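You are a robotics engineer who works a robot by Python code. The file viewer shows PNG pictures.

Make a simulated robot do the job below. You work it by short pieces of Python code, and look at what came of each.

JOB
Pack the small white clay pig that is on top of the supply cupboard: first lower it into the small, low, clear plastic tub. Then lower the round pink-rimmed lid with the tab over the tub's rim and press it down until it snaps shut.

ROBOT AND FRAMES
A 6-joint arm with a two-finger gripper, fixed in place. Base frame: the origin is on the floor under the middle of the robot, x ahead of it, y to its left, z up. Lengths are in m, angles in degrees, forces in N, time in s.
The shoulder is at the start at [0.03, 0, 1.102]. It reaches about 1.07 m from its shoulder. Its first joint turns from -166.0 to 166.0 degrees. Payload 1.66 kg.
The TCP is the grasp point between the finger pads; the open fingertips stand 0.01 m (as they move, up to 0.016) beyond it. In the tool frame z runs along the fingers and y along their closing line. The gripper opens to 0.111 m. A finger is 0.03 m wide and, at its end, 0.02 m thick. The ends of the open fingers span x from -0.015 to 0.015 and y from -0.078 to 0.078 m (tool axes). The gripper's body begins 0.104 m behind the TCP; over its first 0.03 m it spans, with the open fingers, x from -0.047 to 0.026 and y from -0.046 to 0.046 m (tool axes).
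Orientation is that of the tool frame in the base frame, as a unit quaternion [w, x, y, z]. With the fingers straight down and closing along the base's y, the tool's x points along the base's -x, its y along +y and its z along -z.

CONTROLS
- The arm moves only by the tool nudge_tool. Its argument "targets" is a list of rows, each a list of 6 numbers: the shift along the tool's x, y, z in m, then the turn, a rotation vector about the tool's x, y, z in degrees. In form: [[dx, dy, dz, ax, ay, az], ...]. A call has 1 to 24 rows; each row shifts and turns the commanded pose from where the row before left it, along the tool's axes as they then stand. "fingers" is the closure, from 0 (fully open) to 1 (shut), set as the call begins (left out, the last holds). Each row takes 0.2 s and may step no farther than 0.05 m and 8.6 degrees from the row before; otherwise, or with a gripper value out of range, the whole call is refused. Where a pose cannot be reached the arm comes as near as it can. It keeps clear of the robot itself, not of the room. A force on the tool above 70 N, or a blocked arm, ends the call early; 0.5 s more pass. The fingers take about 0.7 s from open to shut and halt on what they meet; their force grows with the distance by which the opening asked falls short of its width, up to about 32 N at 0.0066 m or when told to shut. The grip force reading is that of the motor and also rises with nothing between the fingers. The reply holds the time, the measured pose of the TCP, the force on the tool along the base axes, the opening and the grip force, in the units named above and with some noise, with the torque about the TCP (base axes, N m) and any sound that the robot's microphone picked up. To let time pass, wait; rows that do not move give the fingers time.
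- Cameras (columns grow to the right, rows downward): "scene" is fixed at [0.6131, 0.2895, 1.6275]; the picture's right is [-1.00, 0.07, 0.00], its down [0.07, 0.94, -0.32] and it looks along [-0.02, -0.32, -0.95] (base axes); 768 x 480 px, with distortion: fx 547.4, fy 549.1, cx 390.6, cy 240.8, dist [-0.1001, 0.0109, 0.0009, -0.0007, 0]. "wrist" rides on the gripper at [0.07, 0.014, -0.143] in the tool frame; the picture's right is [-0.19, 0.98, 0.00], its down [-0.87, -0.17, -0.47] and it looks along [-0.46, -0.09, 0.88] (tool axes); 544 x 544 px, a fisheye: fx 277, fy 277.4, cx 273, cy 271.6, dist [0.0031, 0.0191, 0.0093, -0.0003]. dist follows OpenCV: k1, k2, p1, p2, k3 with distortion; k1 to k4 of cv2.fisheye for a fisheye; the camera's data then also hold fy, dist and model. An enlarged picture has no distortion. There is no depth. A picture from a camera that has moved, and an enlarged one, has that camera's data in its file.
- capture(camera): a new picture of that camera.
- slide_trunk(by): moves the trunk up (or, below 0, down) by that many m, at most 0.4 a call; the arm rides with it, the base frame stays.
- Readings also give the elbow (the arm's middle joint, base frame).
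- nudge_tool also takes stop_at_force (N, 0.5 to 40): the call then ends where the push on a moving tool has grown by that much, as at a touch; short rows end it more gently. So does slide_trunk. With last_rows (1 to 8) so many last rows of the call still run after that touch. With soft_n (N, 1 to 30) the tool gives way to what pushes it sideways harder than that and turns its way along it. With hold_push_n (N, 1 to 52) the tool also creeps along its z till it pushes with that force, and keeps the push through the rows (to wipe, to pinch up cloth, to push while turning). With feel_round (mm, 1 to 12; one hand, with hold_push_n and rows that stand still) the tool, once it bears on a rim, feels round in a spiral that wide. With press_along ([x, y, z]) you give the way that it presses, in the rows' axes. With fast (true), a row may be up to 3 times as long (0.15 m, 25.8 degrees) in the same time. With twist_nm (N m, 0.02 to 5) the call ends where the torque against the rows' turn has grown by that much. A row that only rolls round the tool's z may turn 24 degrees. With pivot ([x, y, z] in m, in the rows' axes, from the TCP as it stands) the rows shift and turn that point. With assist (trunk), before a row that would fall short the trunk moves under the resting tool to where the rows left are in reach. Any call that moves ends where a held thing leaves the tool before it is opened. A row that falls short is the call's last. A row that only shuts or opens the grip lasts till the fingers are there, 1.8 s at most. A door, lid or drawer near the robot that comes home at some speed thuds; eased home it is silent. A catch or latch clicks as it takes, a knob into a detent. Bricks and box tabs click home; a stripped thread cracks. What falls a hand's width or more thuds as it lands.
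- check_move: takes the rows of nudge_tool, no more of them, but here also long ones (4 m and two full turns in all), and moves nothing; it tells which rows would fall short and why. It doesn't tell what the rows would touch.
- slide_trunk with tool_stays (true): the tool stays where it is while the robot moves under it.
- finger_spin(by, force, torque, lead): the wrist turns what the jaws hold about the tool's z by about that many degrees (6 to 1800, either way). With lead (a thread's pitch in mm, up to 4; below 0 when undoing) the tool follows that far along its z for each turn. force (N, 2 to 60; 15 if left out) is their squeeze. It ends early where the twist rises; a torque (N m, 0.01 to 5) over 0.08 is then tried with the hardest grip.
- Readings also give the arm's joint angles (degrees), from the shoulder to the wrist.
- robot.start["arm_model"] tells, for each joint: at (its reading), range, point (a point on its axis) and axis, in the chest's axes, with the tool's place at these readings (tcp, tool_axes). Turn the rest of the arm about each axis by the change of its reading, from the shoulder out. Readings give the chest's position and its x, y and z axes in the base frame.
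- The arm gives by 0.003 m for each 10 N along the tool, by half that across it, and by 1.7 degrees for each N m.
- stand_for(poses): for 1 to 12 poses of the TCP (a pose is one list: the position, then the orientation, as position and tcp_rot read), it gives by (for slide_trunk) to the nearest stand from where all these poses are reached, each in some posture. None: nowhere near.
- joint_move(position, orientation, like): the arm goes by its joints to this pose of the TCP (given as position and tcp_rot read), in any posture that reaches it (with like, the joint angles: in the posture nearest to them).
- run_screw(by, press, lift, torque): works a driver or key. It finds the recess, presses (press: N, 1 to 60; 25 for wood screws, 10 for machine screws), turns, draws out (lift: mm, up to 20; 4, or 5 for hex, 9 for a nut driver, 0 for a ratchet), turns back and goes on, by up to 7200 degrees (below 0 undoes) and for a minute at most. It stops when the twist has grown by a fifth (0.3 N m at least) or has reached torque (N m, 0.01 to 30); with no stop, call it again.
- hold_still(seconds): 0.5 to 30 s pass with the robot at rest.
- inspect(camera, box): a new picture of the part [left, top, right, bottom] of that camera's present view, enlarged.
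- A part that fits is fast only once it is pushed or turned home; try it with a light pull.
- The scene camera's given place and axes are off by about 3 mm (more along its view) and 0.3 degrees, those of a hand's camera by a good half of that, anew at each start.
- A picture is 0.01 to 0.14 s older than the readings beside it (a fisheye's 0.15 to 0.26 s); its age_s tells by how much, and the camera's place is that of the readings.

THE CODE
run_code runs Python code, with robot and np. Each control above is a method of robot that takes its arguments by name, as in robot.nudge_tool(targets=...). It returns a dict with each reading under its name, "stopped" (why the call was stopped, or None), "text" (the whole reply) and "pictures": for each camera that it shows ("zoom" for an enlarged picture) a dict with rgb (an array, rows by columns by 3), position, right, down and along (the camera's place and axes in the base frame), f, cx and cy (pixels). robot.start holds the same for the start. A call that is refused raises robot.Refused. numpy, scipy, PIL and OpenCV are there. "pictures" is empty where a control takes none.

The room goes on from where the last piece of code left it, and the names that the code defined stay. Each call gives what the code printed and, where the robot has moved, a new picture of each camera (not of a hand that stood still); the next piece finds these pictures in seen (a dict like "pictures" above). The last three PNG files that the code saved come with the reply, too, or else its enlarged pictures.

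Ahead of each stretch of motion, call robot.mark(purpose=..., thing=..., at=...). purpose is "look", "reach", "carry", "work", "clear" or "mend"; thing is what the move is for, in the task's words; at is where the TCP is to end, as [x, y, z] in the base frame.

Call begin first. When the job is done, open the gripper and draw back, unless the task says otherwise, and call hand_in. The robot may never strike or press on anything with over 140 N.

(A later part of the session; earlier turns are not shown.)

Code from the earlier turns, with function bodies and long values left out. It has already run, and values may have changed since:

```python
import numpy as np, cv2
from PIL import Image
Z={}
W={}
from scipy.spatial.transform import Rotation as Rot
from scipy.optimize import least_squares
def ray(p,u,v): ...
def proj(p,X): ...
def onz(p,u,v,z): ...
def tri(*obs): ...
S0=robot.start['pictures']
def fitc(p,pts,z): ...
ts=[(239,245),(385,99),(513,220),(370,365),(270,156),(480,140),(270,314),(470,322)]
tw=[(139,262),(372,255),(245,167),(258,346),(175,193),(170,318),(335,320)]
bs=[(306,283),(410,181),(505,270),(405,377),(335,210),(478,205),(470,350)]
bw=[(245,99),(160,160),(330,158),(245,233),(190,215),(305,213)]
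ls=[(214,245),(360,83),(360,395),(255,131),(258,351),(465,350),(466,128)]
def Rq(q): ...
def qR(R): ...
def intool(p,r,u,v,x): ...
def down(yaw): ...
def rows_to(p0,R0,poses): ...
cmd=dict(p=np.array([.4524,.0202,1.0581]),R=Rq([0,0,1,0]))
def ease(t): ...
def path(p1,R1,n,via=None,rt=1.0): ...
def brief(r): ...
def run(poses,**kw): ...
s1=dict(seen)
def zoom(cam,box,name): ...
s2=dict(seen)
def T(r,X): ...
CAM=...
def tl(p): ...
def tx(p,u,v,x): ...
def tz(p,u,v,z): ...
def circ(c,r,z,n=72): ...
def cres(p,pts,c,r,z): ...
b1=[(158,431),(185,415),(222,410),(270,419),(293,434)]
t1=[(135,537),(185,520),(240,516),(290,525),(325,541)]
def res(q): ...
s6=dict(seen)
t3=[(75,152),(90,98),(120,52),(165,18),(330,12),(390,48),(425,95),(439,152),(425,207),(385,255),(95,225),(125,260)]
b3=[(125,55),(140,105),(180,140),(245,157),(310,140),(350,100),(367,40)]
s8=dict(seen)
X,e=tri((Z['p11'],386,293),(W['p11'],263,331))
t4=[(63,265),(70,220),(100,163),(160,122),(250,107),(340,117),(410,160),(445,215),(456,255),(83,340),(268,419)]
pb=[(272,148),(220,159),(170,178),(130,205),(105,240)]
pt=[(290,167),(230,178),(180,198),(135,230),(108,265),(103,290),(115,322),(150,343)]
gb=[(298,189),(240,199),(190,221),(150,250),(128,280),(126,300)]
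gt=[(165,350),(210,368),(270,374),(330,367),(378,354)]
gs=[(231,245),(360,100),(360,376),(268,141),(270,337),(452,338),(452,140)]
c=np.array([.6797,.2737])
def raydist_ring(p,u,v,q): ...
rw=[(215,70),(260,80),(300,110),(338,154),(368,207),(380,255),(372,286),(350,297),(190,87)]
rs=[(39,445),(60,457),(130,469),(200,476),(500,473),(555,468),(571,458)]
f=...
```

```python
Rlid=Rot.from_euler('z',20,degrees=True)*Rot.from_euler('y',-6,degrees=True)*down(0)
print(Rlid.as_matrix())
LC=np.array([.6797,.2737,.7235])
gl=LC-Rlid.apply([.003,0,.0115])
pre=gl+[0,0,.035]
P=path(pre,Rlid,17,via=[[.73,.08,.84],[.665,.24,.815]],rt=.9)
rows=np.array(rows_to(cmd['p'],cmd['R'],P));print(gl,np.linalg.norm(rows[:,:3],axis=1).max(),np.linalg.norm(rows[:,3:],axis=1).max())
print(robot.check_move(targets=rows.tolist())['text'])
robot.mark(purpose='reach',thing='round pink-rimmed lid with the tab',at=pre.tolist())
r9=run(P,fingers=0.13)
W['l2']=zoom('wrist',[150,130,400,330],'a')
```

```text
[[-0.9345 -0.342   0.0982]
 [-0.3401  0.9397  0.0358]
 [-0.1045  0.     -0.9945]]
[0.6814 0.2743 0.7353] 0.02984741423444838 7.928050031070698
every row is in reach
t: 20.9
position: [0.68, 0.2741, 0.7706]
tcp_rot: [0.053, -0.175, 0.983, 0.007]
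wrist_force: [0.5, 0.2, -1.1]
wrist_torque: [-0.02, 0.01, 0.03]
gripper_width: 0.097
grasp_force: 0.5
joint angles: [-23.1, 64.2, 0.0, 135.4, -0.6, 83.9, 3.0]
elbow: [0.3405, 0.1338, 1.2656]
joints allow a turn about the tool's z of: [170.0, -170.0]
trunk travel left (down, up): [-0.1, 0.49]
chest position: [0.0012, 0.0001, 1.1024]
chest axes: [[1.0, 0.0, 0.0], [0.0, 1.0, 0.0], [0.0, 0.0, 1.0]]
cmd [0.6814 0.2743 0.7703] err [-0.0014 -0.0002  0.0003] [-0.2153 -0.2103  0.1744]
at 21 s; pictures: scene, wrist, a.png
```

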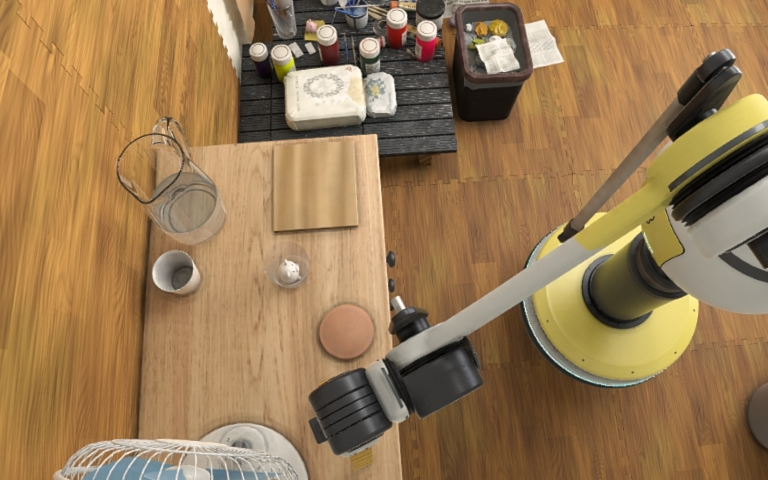

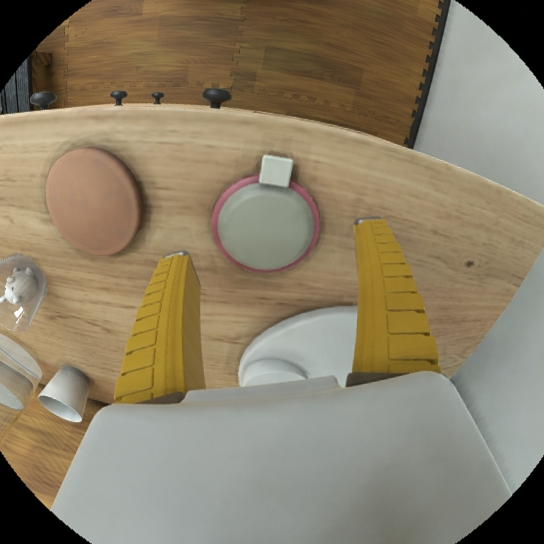

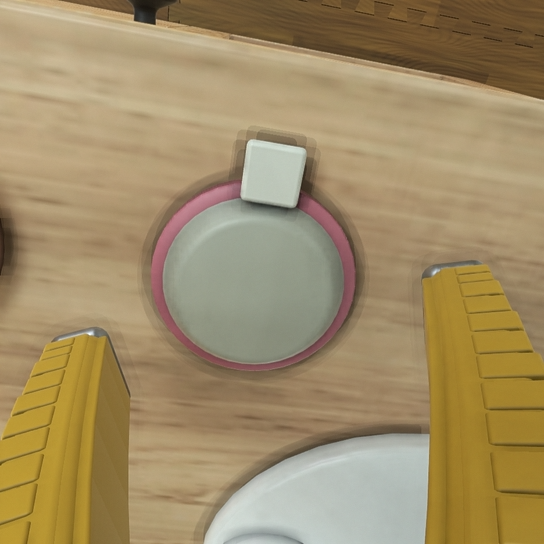

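```python
s9=dict(seen)
W['l3']=zoom('wrist',[200,145,335,280],'a')
Z['t5']=zoom('scene',[258,238,318,298],'b')
def pinkmask(im):
    im=im.astype(int);return ((im[...,0]-im[...,1]>38)&(im[...,2]-im[...,1]>0)).astype(np.uint8)
def pinkpts(p):
    m=pinkmask(p['rgb']);m=cv2.morphologyEx(m,cv2.MORPH_OPEN,np.ones((2,2),np.uint8))
    pts=np.argwhere(m)[:,::-1];h=cv2.convexHull(pts.astype(np.int32))[:,0];return h
h=pinkpts(W['l3']);print(len(h))
for z in (.72,.7225,.725): print(z,fitc(W['l3'],h,z),fitc(Z['lid2'],pinkpts(Z['lid2']),z))
print(W['l3']['position'],r9['position']+Rq(r9['tcp_rot']).apply([.07,.014,-.143]))
```

```text
78
0.72 (array([0.6815, 0.2709, 0.04  ]), np.float64(0.00023134283987884946)) (array([0.6799, 0.2738, 0.0398]), np.float64(0.0003913327845087716))
0.7225 (array([0.6803, 0.2707, 0.0394]), np.float64(0.00022820981115382472)) (array([0.6797, 0.2739, 0.0397]), np.float64(0.0003902547327603659))
0.725 (array([0.6792, 0.2706, 0.0389]), np.float64(0.0002250767824221317)) (array([0.6795, 0.2739, 0.0396]), np.float64(0.00038917668103689157))
[0.5956 0.2591 0.9046] [0.5953 0.2586 0.9052]
at 21 s; pictures: a.png, b.png
```

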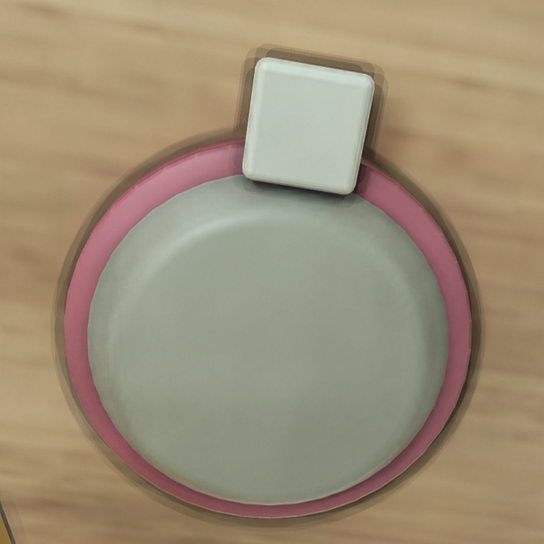

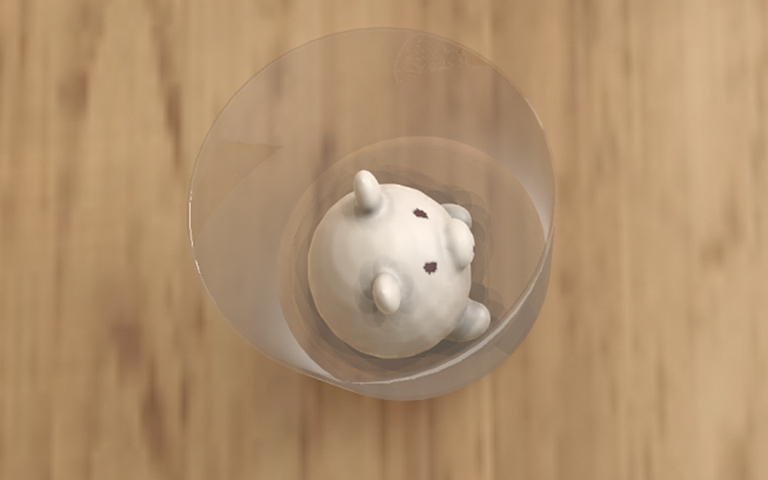

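```python
LC=np.array([.6808,.2705,.7235])
gl=LC-Rlid.apply([.003,0,.0115])
g=gl.copy();g[2]=.742
robot.mark(purpose='reach',thing='round pink-rimmed lid with the tab',at=gl.tolist())
r10=run(path(g,Rlid,4))
r10=run([(g-[0,0,.002*i],Rlid) for i in range(1,7)],stop_at_force=2)
W['l4']=zoom('wrist',[150,140,400,330],'a')
```

```text
t: 22.1
position: [0.6819, 0.271, 0.7428]
tcp_rot: [0.053, -0.175, 0.983, 0.008]
wrist_force: [0.8, 0.7, 0.1]
wrist_torque: [-0.03, 0.03, -0.02]
gripper_width: 0.097
grasp_force: 0.5
joint angles: [-22.8, 67.5, 0.0, 137.5, -0.5, 83.8, 2.6]
elbow: [0.3484, 0.1349, 1.2443]
joints allow a turn about the tool's z of: [170.0, -170.0]
trunk travel left (down, up): [-0.1, 0.49]
chest position: [0.0013, 0.0002, 1.1024]
chest axes: [[1.0, 0.0, -0.0001], [0.0, 1.0, -0.0001], [0.0001, 0.0001, 1.0]]
cmd [0.6825 0.2711 0.742 ] err [-0.0006 -0.0001  0.0008] [-0.1025 -0.1904  0.1803]
t: 23.9
position: [0.6823, 0.2707, 0.7338]
tcp_rot: [0.053, -0.175, 0.983, 0.009]
wrist_force: [0.6, -0.6, 1.1]
wrist_torque: [0.05, 0.03, 0.0]
gripper_width: 0.097
grasp_force: 0.7
joint angles: [-22.7, 68.6, 0.0, 138.1, -0.4, 83.9, 2.6]
elbow: [0.3516, 0.1379, 1.239]
joints allow a turn about the tool's z of: [170.0, -170.0]
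trunk travel left (down, up): [-0.1, 0.49]
chest position: [0.0012, 0.0001, 1.1024]
chest axes: [[1.0, 0.0, 0.0], [0.0, 1.0, 0.0], [0.0, 0.0, 1.0]]
stopped in row 6: the force on the tool changed by as much as was asked; the commanded pose now lies on the row's line, as far along as the tool got
cmd [0.6823 0.2707 0.7338] err [0. 0. 0.] [0. 0. 0.]
at 24 s; pictures: scene, wrist, a.png
```

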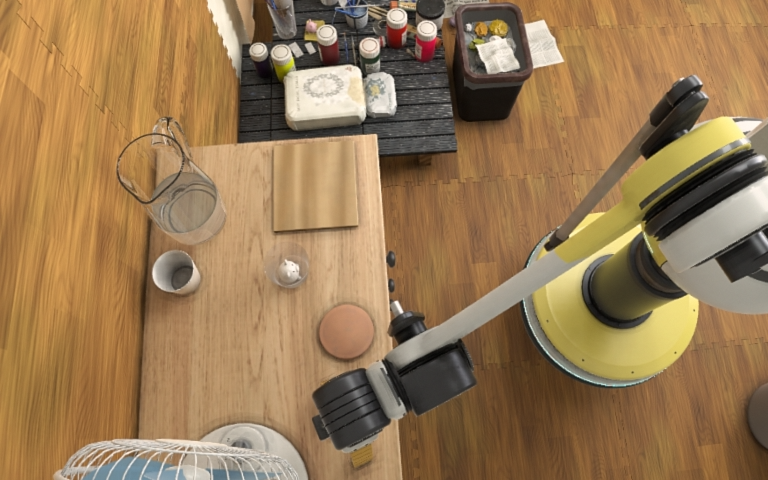

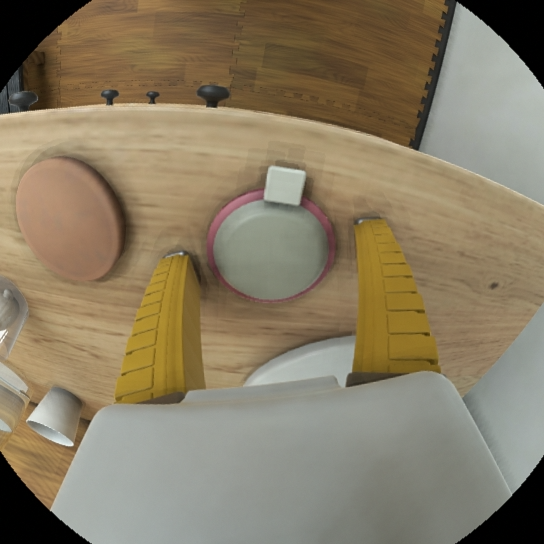

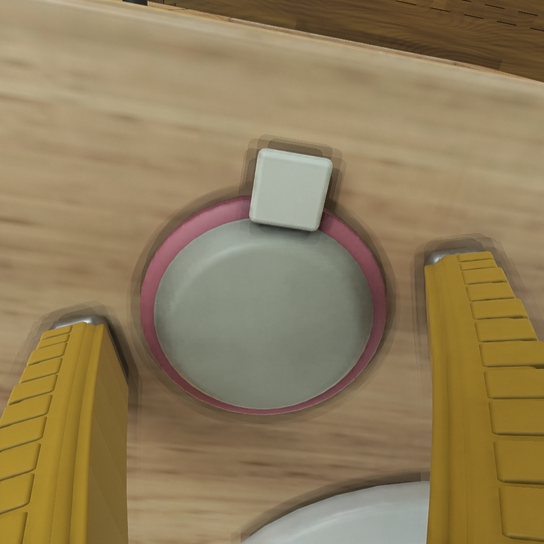

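```python
cmd['p']=np.array([g[0],g[1],.7338]);cmd['R']=Rlid
nT=Rlid.inv().apply([0,0,1])
def lid_in_tool(p,R=.0398):
    h=pinkpts(p);rays=[ray(tl(p),u,v) for u,v in h];O=rays[0][0];D=np.array([d for o,d in rays])
    def res(c):
        t=((c-O)@nT)/(D@nT);return np.linalg.norm(O+D*t[:,None]-c,axis=1)-R
    f=least_squares(res,[0,0,.012],loss='soft_l1',f_scale=.0003);return f.x,np.abs(f.fun).max()
print(lid_in_tool(W['l4']))
print('pads',tx(W['l4'],107,324,.015),tx(W['l4'],425,265,.015))
c=lid_in_tool(W['l4'])[0]
g2=cmd['p']+[0,0,.0011]+Rlid.apply([0,np.clip(c[1]-.0007,-.002,.002),0])
robot.mark(purpose='reach',thing='round pink-rimmed lid with the tab',at=g2.tolist())
r11=run([(g2,Rlid)]*4,fingers=0.38)
W['l5']=zoom('wrist',[170,150,380,320],'a')
print(lid_in_tool(W['l5']))
```

```text
(array([ 0.0016, -0.0001,  0.0122]), np.float64(0.0008698336519151403))
pads [ 0.015  -0.0457 -0.0008] [0.015  0.0496 0.0003]
t: 25.0
position: [0.6819, 0.271, 0.7384]
tcp_rot: [0.052, -0.176, 0.983, 0.008]
wrist_force: [-2.3, 0.4, 7.9]
mean force: [-0.51, 0.96, 5.61]
wrist_torque: [-0.06, 0.06, 0.0]
gripper_width: 0.0715
grasp_force: 14.8
joint angles: [-22.7, 68.1, 0.0, 137.8, -0.4, 84.0, 2.6]
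elbow: [0.3541, 0.136, 1.2425]
joints allow a turn about the tool's z of: [170.0, -170.0]
trunk travel left (down, up): [-0.1, 0.49]
chest position: [-0.0005, 0.0005, 1.1018]
chest axes: [[1.0, 0.0, 0.0007], [0.0, 1.0, 0.0002], [-0.0007, -0.0002, 1.0]]
cmd [0.6827 0.2704 0.7349] err [-0.0008  0.0006  0.0035] [-0.1283 -0.0788  0.2941]
(array([0.0011, 0.0002, 0.0155]), np.float64(0.0007030666148813286))
at 25 s; pictures: scene, wrist, a.png
```

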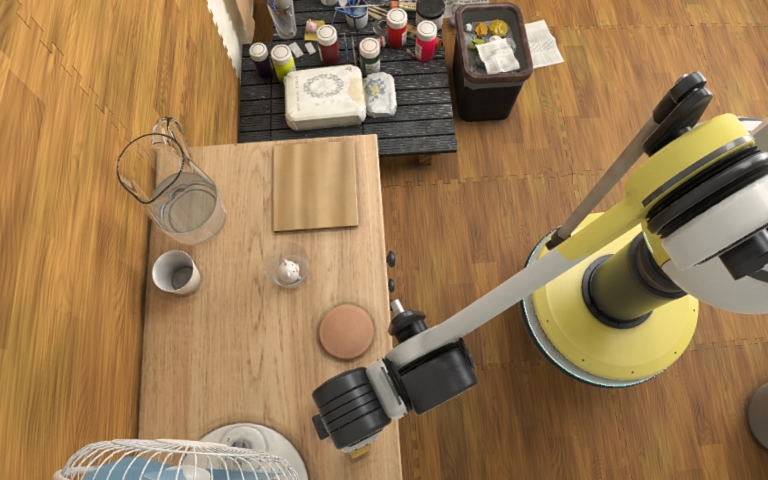

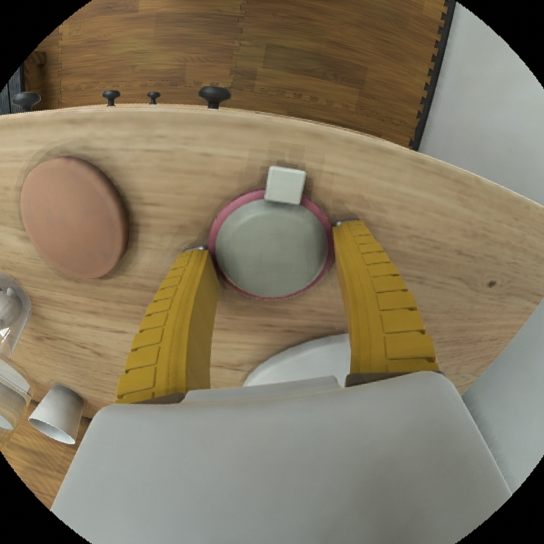

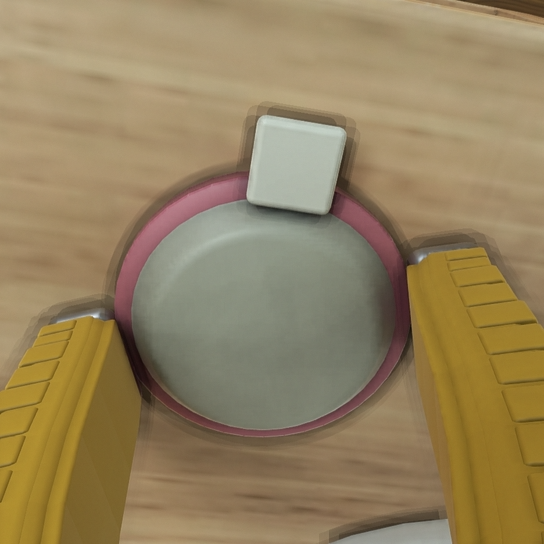

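```python
W['cl']=zoom('wrist',[180,230,250,300],'a')
W['cr']=zoom('wrist',[300,205,370,275],'b')
Z['cl']=zoom('scene',[325,425,395,480],'c')
```

```text
at 25 s; pictures: a.png, b.png, c.png
```

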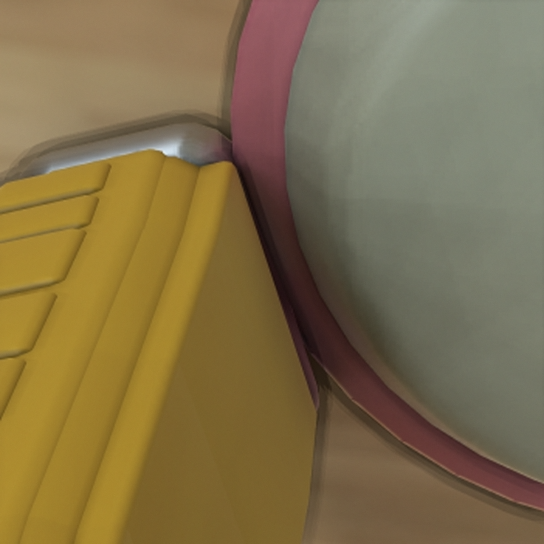

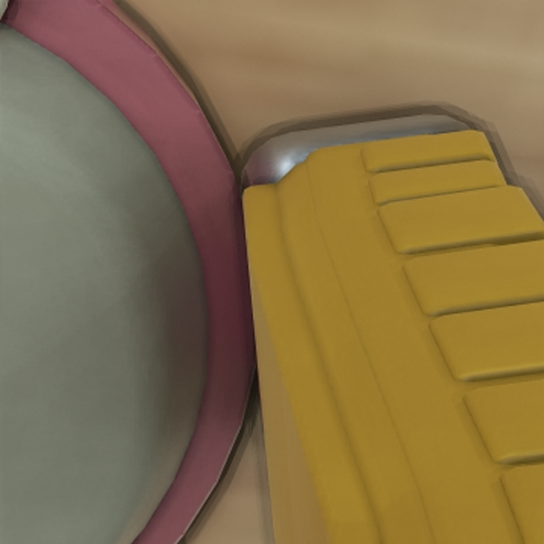

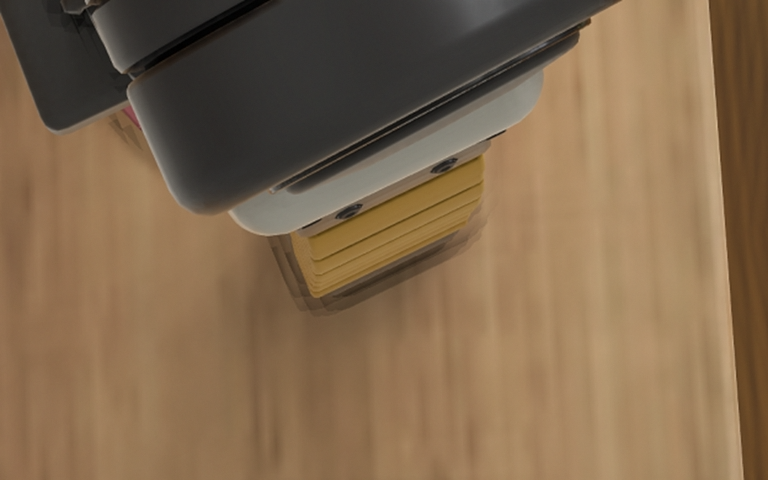

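```python
print(tx(W['cl'],233,163,.015),tx(W['cr'],243,190,.015),tx(W['cl'],319,400,-.015))
g3=cmd['p']+[0,0,.013]
robot.mark(purpose='carry',thing='round pink-rimmed lid with the tab',at=g3.tolist())
r12=run(path(g3,Rlid,4))
W['l6']=zoom('wrist',[170,150,380,320],'a')
print(lid_in_tool(W['l6']))
```

```text
[ 0.015  -0.0344  0.0011] [0.015  0.0372 0.0015] [-0.015  -0.039   0.0167]
t: 26.3
position: [0.683, 0.2718, 0.7453]
tcp_rot: [0.052, -0.176, 0.983, 0.008]
wrist_force: [-0.7, -0.3, -0.3]
wrist_torque: [-0.01, 0.01, 0.0]
gripper_width: 0.0681
grasp_force: 1.4
joint angles: [-22.6, 67.2, 0.0, 137.3, -0.4, 83.9, 2.5]
elbow: [0.3475, 0.1316, 1.2484]
joints allow a turn about the tool's z of: [170.0, -170.0]
trunk travel left (down, up): [-0.1, 0.49]
chest position: [-0.0005, -0.0006, 1.1016]
chest axes: [[1.0, 0.0, -0.0001], [0.0, 1.0, 0.0], [0.0001, 0.0, 1.0]]
stopped in row 4: the held thing left the tool; the commanded pose is now the measured one
cmd [0.683  0.2718 0.7453] err [0. 0. 0.] [0. 0. 0.]
(array([0.0011, 0.0002, 0.024 ]), np.float64(0.0010149876663707105))
at 26 s; pictures: scene, wrist, a.png
```

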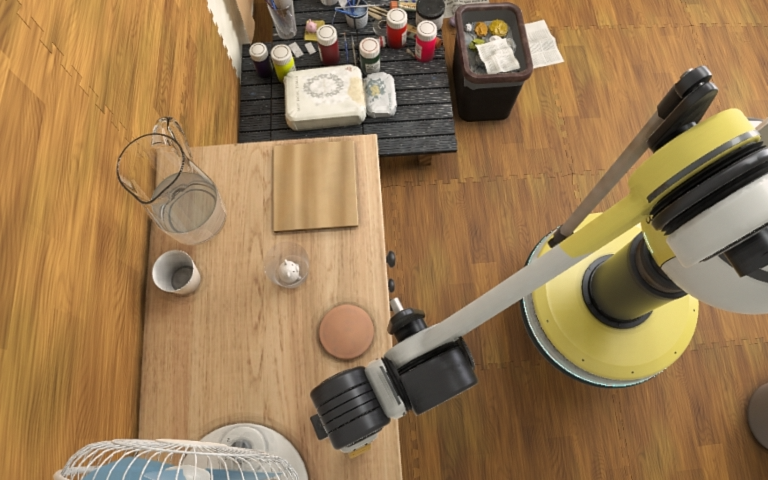

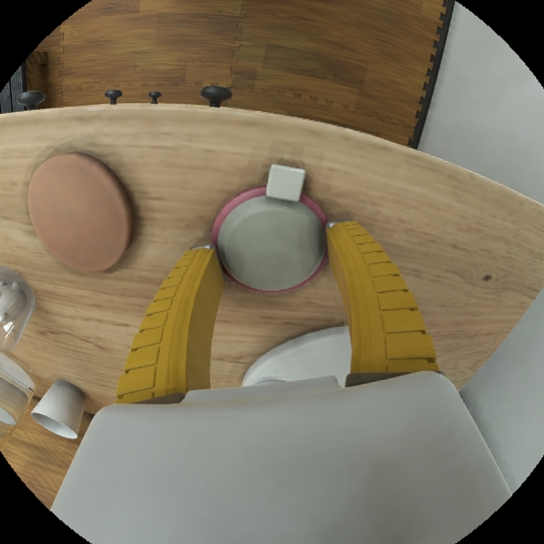

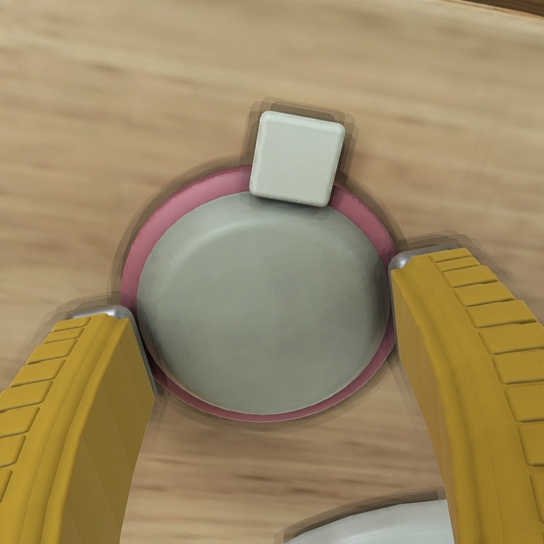

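```python
s12=dict(seen)
W['tab']=zoom('wrist',[255,152,317,214],'a')
im=Image.fromarray(W['lid']['rgb'][205:295,330:420]).resize((720,720),Image.BICUBIC);im.save('b.png')
im=Image.fromarray(Z['lid2']['rgb'][160:290,460:590]).resize((780,780),Image.BICUBIC);im.save('c.png')
```

```text
at 26 s; pictures: a.png, b.png, c.png
```

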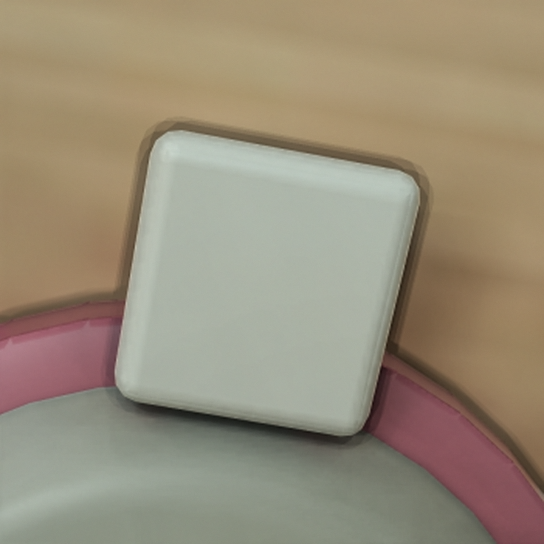

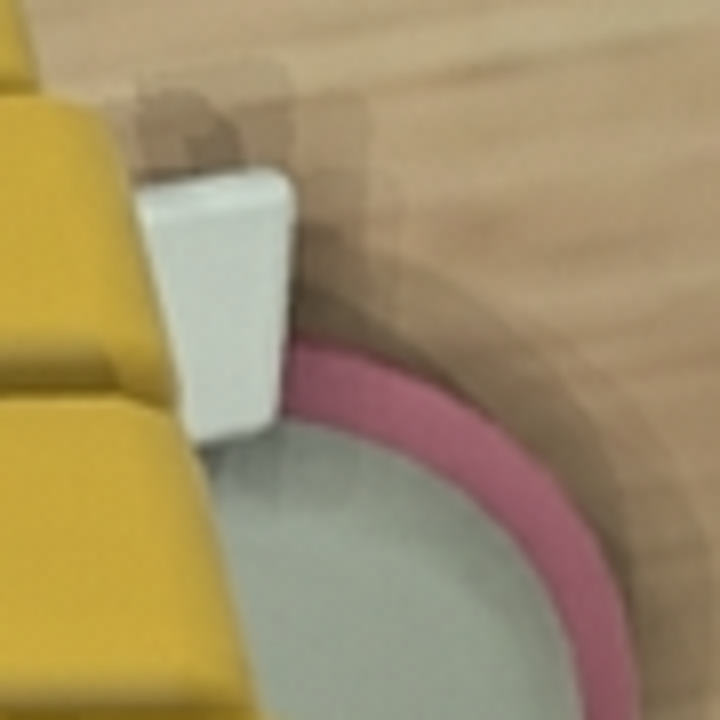

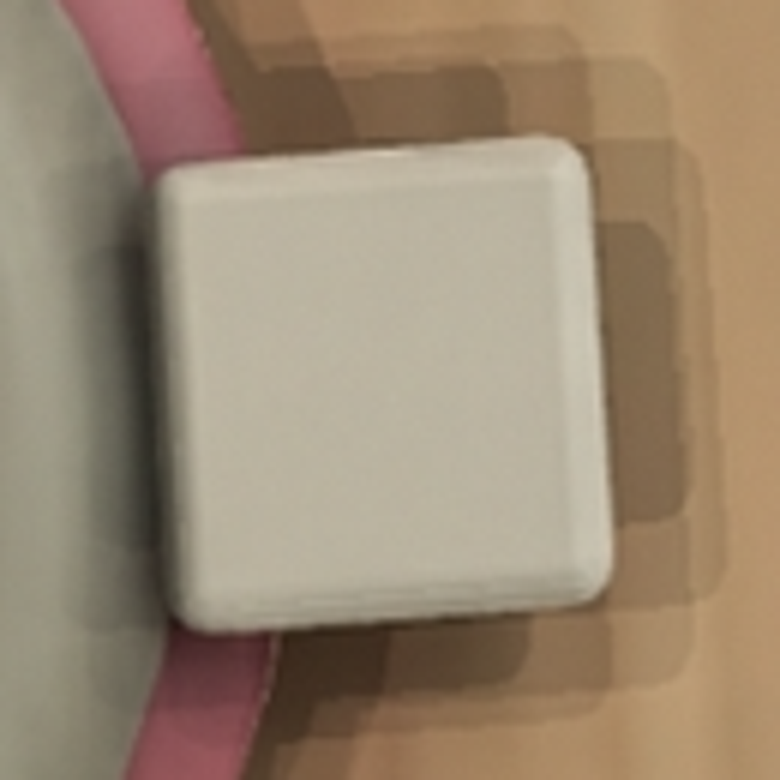

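```python
views=[('s',s9['scene']),('w',S0['wrist']),('w',s1['wrist']),('w',s2['wrist']),('w',s6['wrist']),('w',s8['wrist']),('w',s9['wrist']),('w',s12['wrist'])]
X0,X1,Y0,Y1,PX=.62,1.0,-.24,.50,.001
gx,gy=np.meshgrid(np.arange(X0,X1,PX),np.arange(Y0,Y1,PX))
def rect(p,z=.72):
    Pn=np.stack([gx.ravel(),gy.ravel(),np.full(gx.size,z)],1)
    uv=proj(p,Pn).astype(np.float32).reshape(*gx.shape,2)
    im=cv2.remap(p['rgb'],uv[...,0],uv[...,1],cv2.INTER_CUBIC)
    return im
R_=[rect(p) for k,p in views]
Image.fromarray(np.vstack([np.hstack(R_[:4]),np.hstack(R_[4:])])).save('a.png')
```

```text
at 26 s; pictures: a.png
```

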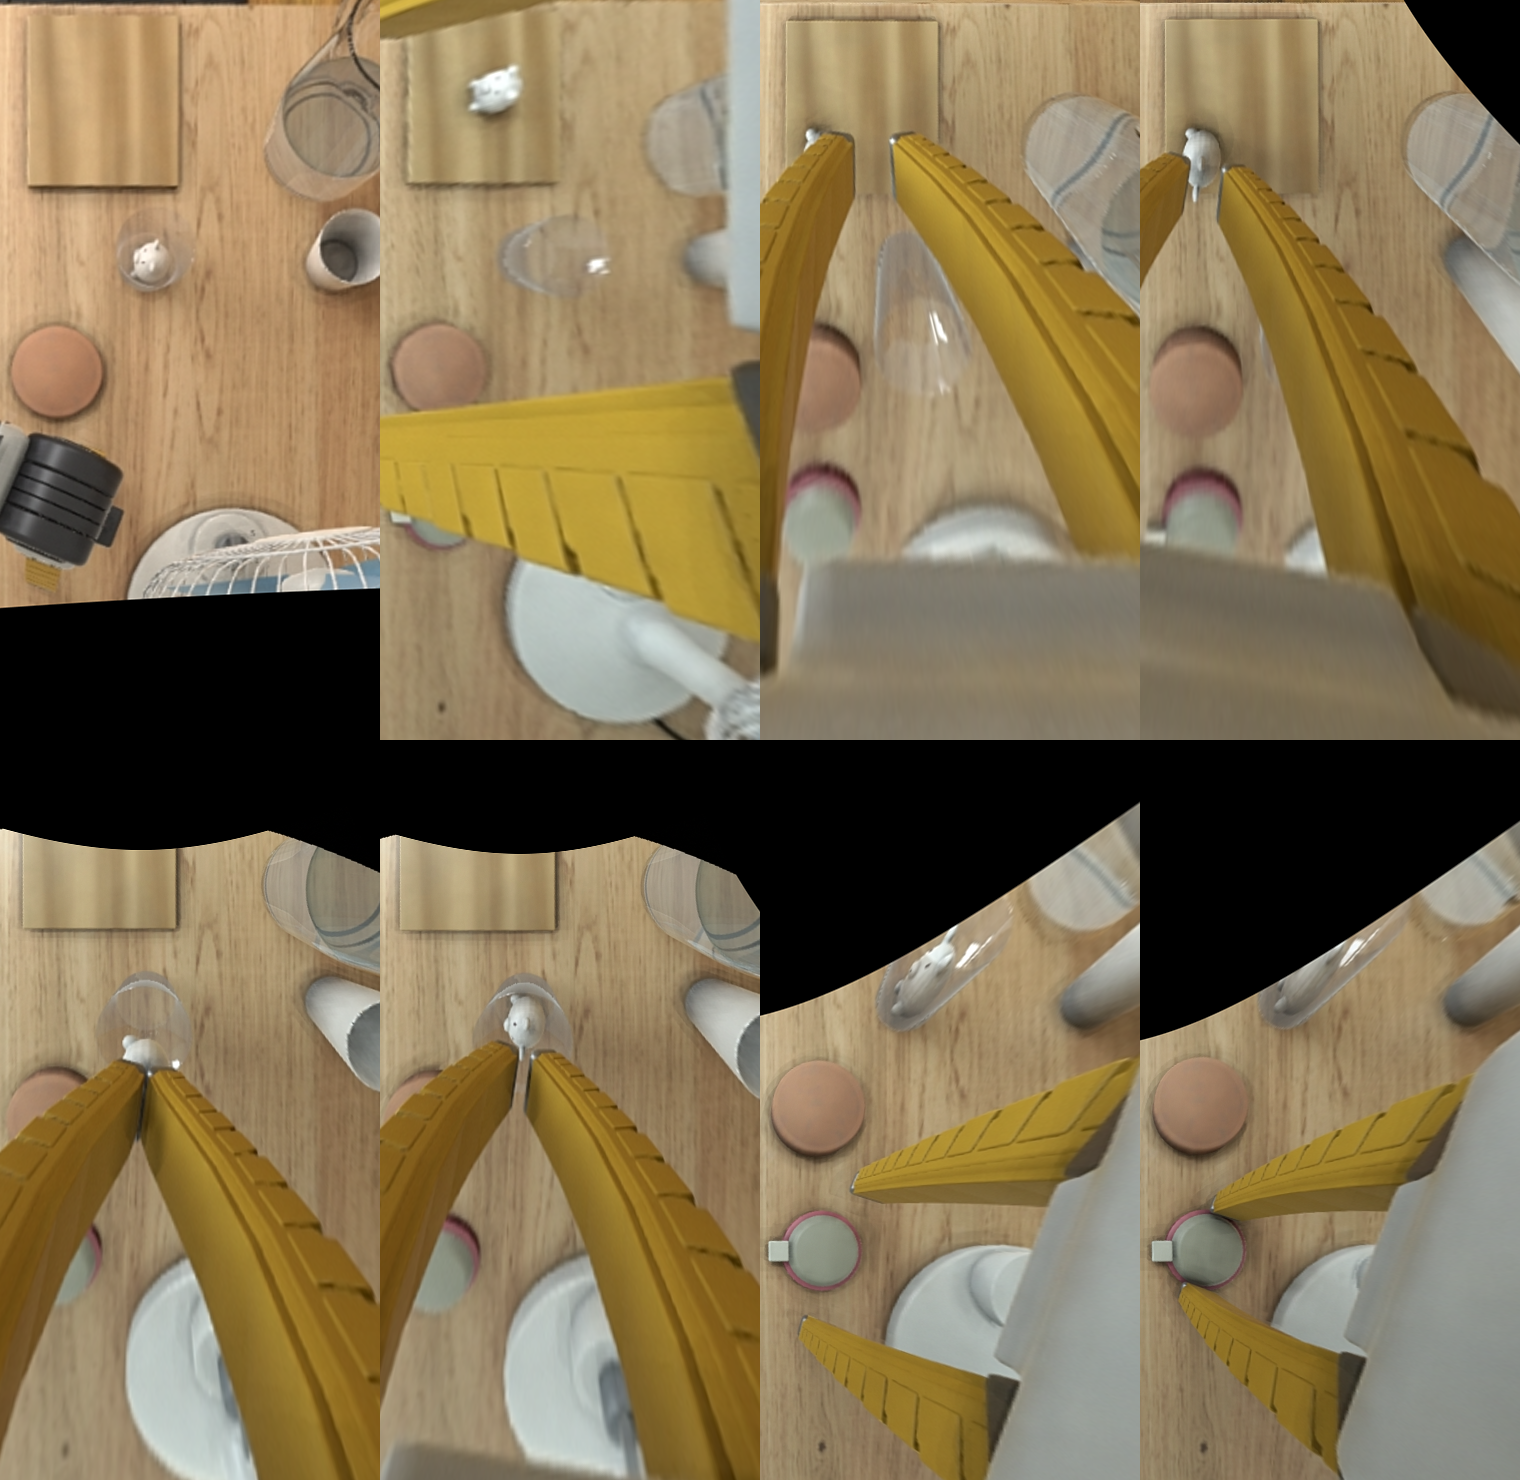

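```python
def hp(im):
    g=cv2.cvtColor(im,cv2.COLOR_RGB2GRAY).astype(np.float32);return cv2.GaussianBlur(g,(0,0),1.0)-cv2.GaussianBlur(g,(0,0),5)
def woodmask(im):
    h=cv2.cvtColor(im,cv2.COLOR_RGB2HSV);return (h[...,1]>50)&(h[...,1]<150)&(h[...,2]>90)&(h[...,0]>8)&(h[...,0]<26)
refp=S0['scene'];ref=rect(refp);refh=hp(ref)
ok=woodmask(ref)&(gx>.632)
ok&=~((gx>.64)&(gx<.805)&(gy<-.045));ok&=np.hypot(gx-.768,gy-.015)>.047;ok&=np.hypot(gx-.677,gy-.13)>.056;ok&=np.hypot(gx-.68,gy-.274)>.055;ok&=~((gx>.88)&(gy<.06))
M=[];H=15;SR=8
for vi,(k,p) in enumerate(views[1:]):
    im=R_[vi+1];ih=hp(im);m=woodmask(im);n=0
    for y in range(H+SR,gx.shape[0]-H-SR,10):
        for x in range(H+SR,gx.shape[1]-H-SR,10):
            if not ok[y-H:y+H+1,x-H:x+H+1].all() or m[y-H-4:y+H+5,x-H-4:x+H+5].mean()<.995: continue
            cc=cv2.matchTemplate(ih[y-H-SR:y+H+SR+1,x-H-SR:x+H+SR+1],refh[y-H:y+H+1,x-H:x+H+1],cv2.TM_CCOEFF_NORMED)
            j,i=np.unravel_index(cc.argmax(),cc.shape)
            if cc[j,i]<.75 or min(i,j)==0 or max(i,j)==2*SR: continue
            cxx=cc[j,i-1]+cc[j,i+1]-2*cc[j,i];cyy=cc[j-1,i]+cc[j+1,i]-2*cc[j,i]
            if cyy>-.008: continue
            dx=i-SR+.5*(cc[j,i-1]-cc[j,i+1])/cxx;dy=j-SR+.5*(cc[j-1,i]-cc[j+1,i])/cyy
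            A=np.array([gx[y,x],gy[y,x],.72]);B=A+[dx*PX,dy*PX,0]
            M.append((vi,A,B));n+=1
    print(vi,n,np.mean([(b-a)[:2] for v,a,b in M if v==vi],0)*1000 if n else '')
def frame(p): return np.stack([p['right'],p['down'],p['along']],1)
def corr(p,q6,e=None):
    F=frame(p);Rn=F@Rot.from_rotvec(q6[3:]).as_matrix();pos=np.array(p['position'])+F@q6[:3]
    if e is not None: Rn=Rot.from_rotvec(e[3:]).as_matrix()@Rn;pos=pos+e[:3]
    o=dict(p);o.update(position=pos,right=Rn[:,0],down=Rn[:,1],along=Rn[:,2]);return o
def hit(p,pc,A,z):
    d=(A-p['position'])@frame(p)@frame(pc).T;return pc['position']+d*((z-pc['position'][2])/d[:,2])[:,None]
VI=np.array([m[0] for m in M]);AA=np.array([m[1] for m in M]);BB=np.array([m[2] for m in M]);nv=len(views)-1
def res(q):
    sc=corr(refp,q[:6]);out=[]
    for vi in range(nv):
        s=VI==vi
        if not s.any(): continue
        p=views[vi+1][1];wc=corr(p,q[6:12],q[13+6*vi:19+6*vi])
        out.append(((hit(refp,sc,AA[s],q[12])-hit(p,wc,BB[s],q[12]))[:,:2]/[.0005,.001]).ravel())
    out+= [q[:3]/[.003,.003,.005],q[3:6]/.005,q[6:9]/.0017,q[9:12]/.003,[(q[12]-.72)/.003],(q[13:].reshape(-1,6)/([.0006]*3+[.0015]*3)).ravel()]
    return np.concatenate(out)
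q0=np.zeros(13+6*nv);q0[12]=.72
f=least_squares(res,q0,loss='soft_l1',x_scale=.001);Q=f.x
print('scene',Q[:3]*1000,np.degrees(Q[3:6]),'wrist',Q[6:9]*1000,np.degrees(Q[9:12]),'z',Q[12],'rms',np.sqrt(np.mean(f.fun**2)))
print((Q[13:].reshape(-1,6)*1000).round(1))
```

```text
0 187 [-2.9399 -4.9642]
1 76 [-2.6474 -2.872 ]
2 170 [-2.5875 -4.1243]
3 270 [-0.7135 -3.7894]
4 262 [-1.5232 -1.3657]
5 125 [-4.8506  0.3025]
6 109 [-2.5353 -1.5703]
scene [-1.2103 -3.1928  2.6973] [-0.1081  0.1658  0.1502] wrist [ 0.7985  0.1064 -1.4046] [ 0.1183  0.0827 -0.0518] z 0.7181722300477259 rms 0.5087709375325632
[[ 0.8 -0.  -0.1  1.1  0.  -0.2]
 [-0.7 -1.   0.5  0.8 -0.6 -3.8]
 [-0.1  0.6  0.5 -2.5 -1.3  1. ]
 [ 0.   1.1 -0.7 -0.1  0.2  0.5]
 [ 1.4 -0.4 -2.4  0.8  0.7  0.8]
 [ 0.  -0.3  1.7 -0.1  0.  -0.2]
 [-1.1  0.4 -0.1 -0.3  0.2 -0.1]]
at 26 s; pictures: none, as the robot has not moved
```

```python
def CS(p): return corr(p,Q[:6])
def CW(p,vi=None):
    if vi is not None:
        p=dict(p);p.update({k:views[vi+1][1][k] for k in ('position','right','down','along')});return corr(p,Q[6:12],Q[13+6*vi:19+6*vi])
    return corr(p,Q[6:12])
# tab top-face corners
sT=[(460+545/6,160+180/6),(460+570/6,160+570/6),(460+205/6,160+590/6),(460+190/6,160+205/6)]
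wT=[(176,168),(400,205),(350,412),(137,381)]
for a,b in zip(sT,wT): print(tri((CS(Z['lid2']),*a),(CW(W['tab'],6),*b)))
print('with start view',tri((CW(W['tab'],6),400,205),(CW(W['lid'],0),330+275/8,205+205/8)),tri((CW(W['tab'],6),350,412),(CW(W['lid'],0),330+265/8,205+415/8)))
for z in (.72,.7225,.725): print(z,fitc(CW(W['l3'],5),pinkpts(W['l3']),z),fitc(CS(Z['lid2']),pinkpts(Z['lid2']),z))
def rest(q):
    c=q[:2];o=[]
    for p,pts in [(CS(Z['tub']),ts),(CW(W['tub'],0),tw),(CW(W['tips'],1),t1),(CW(W['p9'],3),t3),(CW(W['p11'],4),t4)]: o.append(cres(p,pts,c,q[2],q[3]))
    for p,pts in [(CS(Z['tub']),bs),(CW(W['tub'],0),bw),(CW(W['tips'],1),b1),(CW(W['p9'],3),b3)]: o.append(cres(p,pts,c,q[4],q[5]))
    return np.concatenate(o)
f=least_squares(rest,[.767,.02,.0375,.766,.029,.719]);print(f.x,(f.fun*1000).round(1));TUB=f.x
c=np.array(fitc(CS(Z['lid2']),pinkpts(Z['lid2']),.721)[0][:2]);pc=CW(W['l1'],4)
for nm,pts,zs in [('pb',pb,(.717,.718,.719,.72)),('pt',pt,(.721,.722,.723,.724)),('gb',gb,(.724,.725,.726,.727)),('gt',gt,(.729,.73,.731,.732))]:
    for z in zs: print(nm,z,(np.linalg.norm(np.array([onz(pc,u,v,z) for u,v in pts])[:,:2]-c,axis=1)*1000).round(1))
Image.fromarray(s2['wrist']['rgb'][355:395,245:315]).resize((1050,600),Image.BICUBIC).save('a.png')
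```

```text
(array([0.6271, 0.2631, 0.7424]), [0.0005, 0.0005])
(array([0.6276, 0.2792, 0.738 ]), [0.001, 0.001])
(array([0.6434, 0.2791, 0.7355]), [0.0006, 0.0006])
(array([0.6428, 0.263 , 0.7384]), [0.0005, 0.0005])
with start view (array([0.6298, 0.2801, 0.7295]), [0.0003, 0.0003]) (array([0.6446, 0.2794, 0.732 ]), [0.0004, 0.0004])
0.72 (array([0.6816, 0.2716, 0.0405]), np.float64(0.0002217185217637807)) (array([0.679 , 0.2715, 0.0397]), np.float64(0.0003948067307123493))
0.7225 (array([0.6804, 0.2714, 0.04  ]), np.float64(0.00021876354374878587)) (array([0.6789, 0.2715, 0.0396]), np.float64(0.000393717290504976))
0.725 (array([0.6793, 0.2712, 0.0395]), np.float64(0.00021580856573568535)) (array([0.6787, 0.2716, 0.0395]), np.float64(0.0003926278502872707))
[0.7646 0.0204 0.0379 0.7677 0.0294 0.7208] [-1.1  0.2  0.1 -0.2 -1.1  0.2 -2.4 -0.2 -0.8  0.7 -2.1  1.9 -1.6 -0.1
  2.2  2.   1.4  0.9  0.   0.6 -0.7 -1.  -0.5 -0.1 -0.9 -0.8 -0.3  0.6
  0.9  0.4 -0.8 -0.7 -0.6 -0.   1.3  1.3 -0.   0.3  0.1 -0.   0.8 -0.3
  0.5 -1.6 -0.5 -0.2  0.  -0.4  0.3  0.1 -1.8 -1.2  1.6  1.8 -1.   2.9
 -0.4  1.2  0.9  0.4  0.5 -1.  -0.5 -1.  -0.6  0.1  0.1  0.3]
pb 0.717 [36.7 37.4 38.2 38.4 38.5]
pb 0.718 [38.4 39.1 39.6 39.5 39. ]
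pb 0.719 [40.1 40.8 41.1 40.6 39.6]
pb 0.72 [41.9 42.4 42.6 41.8 40.2]
pt 0.721 [35.5 36.4 36.5 36.6 38.  39.5 42.5 44. ]
pt 0.722 [37.3 38.1 38.  37.6 38.4 39.4 41.6 42.6]
pt 0.723 [39.  39.8 39.6 38.7 38.8 39.3 40.8 41.2]
pt 0.724 [40.8 41.5 41.1 39.8 39.4 39.3 40.1 39.9]
gb 0.724 [32.1 33.  32.6 32.9 34.3 35.2]
gb 0.725 [33.9 34.8 34.1 33.9 34.6 35. ]
gb 0.726 [35.7 36.5 35.6 34.9 35.  35. ]
gb 0.727 [37.5 38.3 37.1 36.1 35.6 35. ]
gt 0.729 [33.9 35.6 37.1 37.4 37.3]
gt 0.73 [32.9 33.8 35.  35.2 35.2]
gt 0.731 [31.9 32.1 32.8 32.9 33.2]
gt 0.732 [31.  30.5 30.7 30.7 31.1]
at 26 s; pictures: a.png
```

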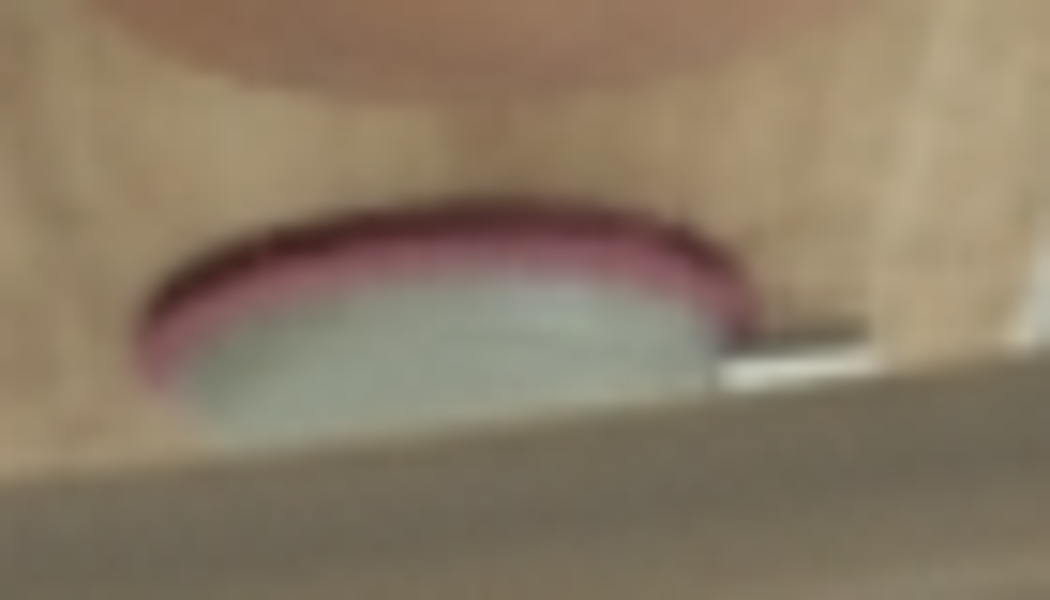

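```python
Rtab=down(0)
pre=np.array([.6255,.2712,.757])
robot.mark(purpose='mend',thing='round pink-rimmed lid with the tab',at=pre.tolist())
r13=run(path(pre,Rtab,8,via=[cmd['p']+[0,0,.022],pre+[.01,0,.008]]))
W['tab2']=zoom('wrist',[190,205,370,385],'a')
```

```text
t: 28.3
position: [0.6242, 0.2701, 0.7572]
tcp_rot: [0.001, 0.0, 1.0, 0.003]
wrist_force: [0.7, -0.6, -1.1]
wrist_torque: [0.02, 0.0, 0.03]
gripper_width: 0.0691
grasp_force: 0.9
joint angles: [-24.3, 62.7, 0.0, 140.5, 0.2, 89.8, 24.4]
elbow: [0.333, 0.1372, 1.2747]
joints allow a turn about the tool's z of: [140.0, -190.0]
trunk travel left (down, up): [-0.1, 0.49]
chest position: [-0.0004, -0.0007, 1.1016]
chest axes: [[1.0, 0.0, -0.0002], [0.0, 1.0, 0.0001], [0.0002, -0.0001, 1.0]]
cmd [0.6255 0.2712 0.757 ] err [-0.0013 -0.0011  0.0002] [ 0.3438 -0.1146 -0.    ]
at 28 s; pictures: scene, wrist, a.png
```

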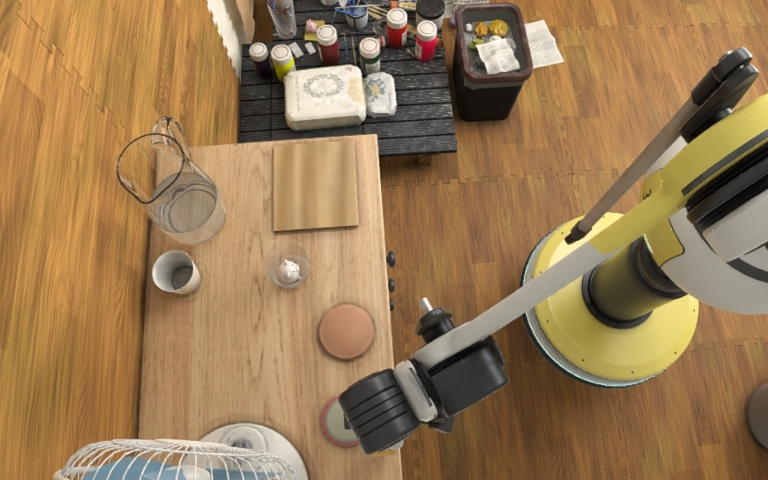

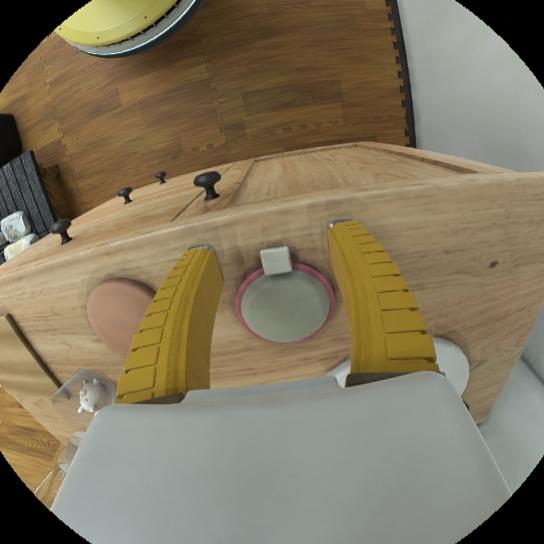

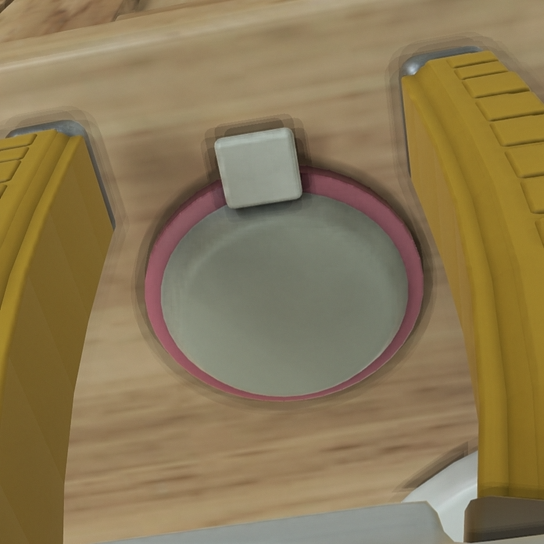

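```python
W['tab3']=zoom('wrist',[245,232,307,294],'a')
def tl(p):
    q=dict(p);q.update(CAM);return corr(q,Q[6:12])
nT=np.array([0,0,-1.])
print('lid',lid_in_tool(W['tab2']))
print('pads',tx(W['tab2'],85,132,.015),tx(W['tab2'],401,75,.015),tx(W['tab2'],115,222,-.015),tx(W['tab2'],410,175,-.015))
for u,v in [(220,146),(288,137),(298,194),(230,204)]: print(tz(W['tab2'],u,v,.026))
```

```text
lid (array([-0.0578,  0.0008,  0.0363]), np.float64(0.00023270438515983483))
pads [ 0.015  -0.0305  0.0027] [0.015  0.0356 0.0027] [-0.015  -0.0348  0.0176] [-0.015   0.0372  0.0161]
[-0.0036 -0.0063  0.026 ]
[-0.0043  0.0104  0.026 ]
[-0.0203  0.0103  0.026 ]
[-0.0199 -0.0072  0.026 ]
at 28 s; pictures: a.png
```

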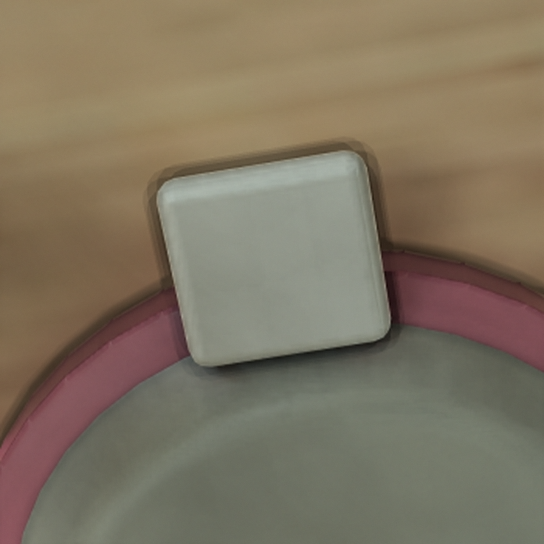

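```python
g=np.array([.6295,.2712,.737])
robot.mark(purpose='reach',thing='round pink-rimmed lid with the tab',at=g.tolist())
r14=run(path(g,Rtab,5),fingers=0.70,stop_at_force=4)
W['tab4']=zoom('wrist',[225,215,325,315],'b')
if not r14['stopped']:
    r15=run([(g,Rtab)],fingers=1.0)
    W['tab5']=zoom('wrist',[225,215,325,315],'c')
```

```text
t: 29.6
position: [0.6301, 0.2696, 0.7371]
tcp_rot: [0.001, 0.0, 1.0, 0.003]
wrist_force: [-0.4, 0.6, -0.4]
wrist_torque: [0.02, -0.01, -0.01]
gripper_width: 0.0339
grasp_force: 2.3
joint angles: [-24.1, 65.6, 0.0, 141.5, 0.3, 89.8, 24.2]
elbow: [0.3408, 0.1394, 1.2554]
joints allow a turn about the tool's z of: [140.0, -190.0]
trunk travel left (down, up): [-0.1, 0.49]
chest position: [-0.0005, -0.0006, 1.1016]
chest axes: [[1.0, 0.0, -0.0001], [0.0, 1.0, 0.0], [0.0001, 0.0, 1.0]]
cmd [0.6295 0.2712 0.737 ] err [ 0.0006 -0.0016  0.0001] [ 0.3438 -0.1146  0.    ]
t: 30.4
position: [0.63, 0.2689, 0.7372]
tcp_rot: [0.002, 0.0, 1.0, 0.003]
wrist_force: [0.0, -0.2, 3.3]
mean force: [-0.14, 0.27, 1.32]
wrist_torque: [-0.01, -0.03, 0.0]
gripper_width: 0.0147
grasp_force: 34.0
joint angles: [-24.1, 65.5, 0.0, 141.4, 0.2, 89.7, 24.3]
elbow: [0.3413, 0.1368, 1.2595]
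joints allow a turn about the tool's z of: [140.0, -190.0]
trunk travel left (down, up): [-0.1, 0.49]
chest position: [-0.0008, -0.0007, 1.1017]
chest axes: [[1.0, 0.0, 0.0002], [0.0, 1.0, 0.0001], [-0.0002, -0.0001, 1.0]]
cmd [0.6295 0.2712 0.737 ] err [ 0.0005 -0.0023  0.0002] [ 0.3438 -0.2292  0.    ]
at 30 s; pictures: scene, wrist, b.png, c.png
```

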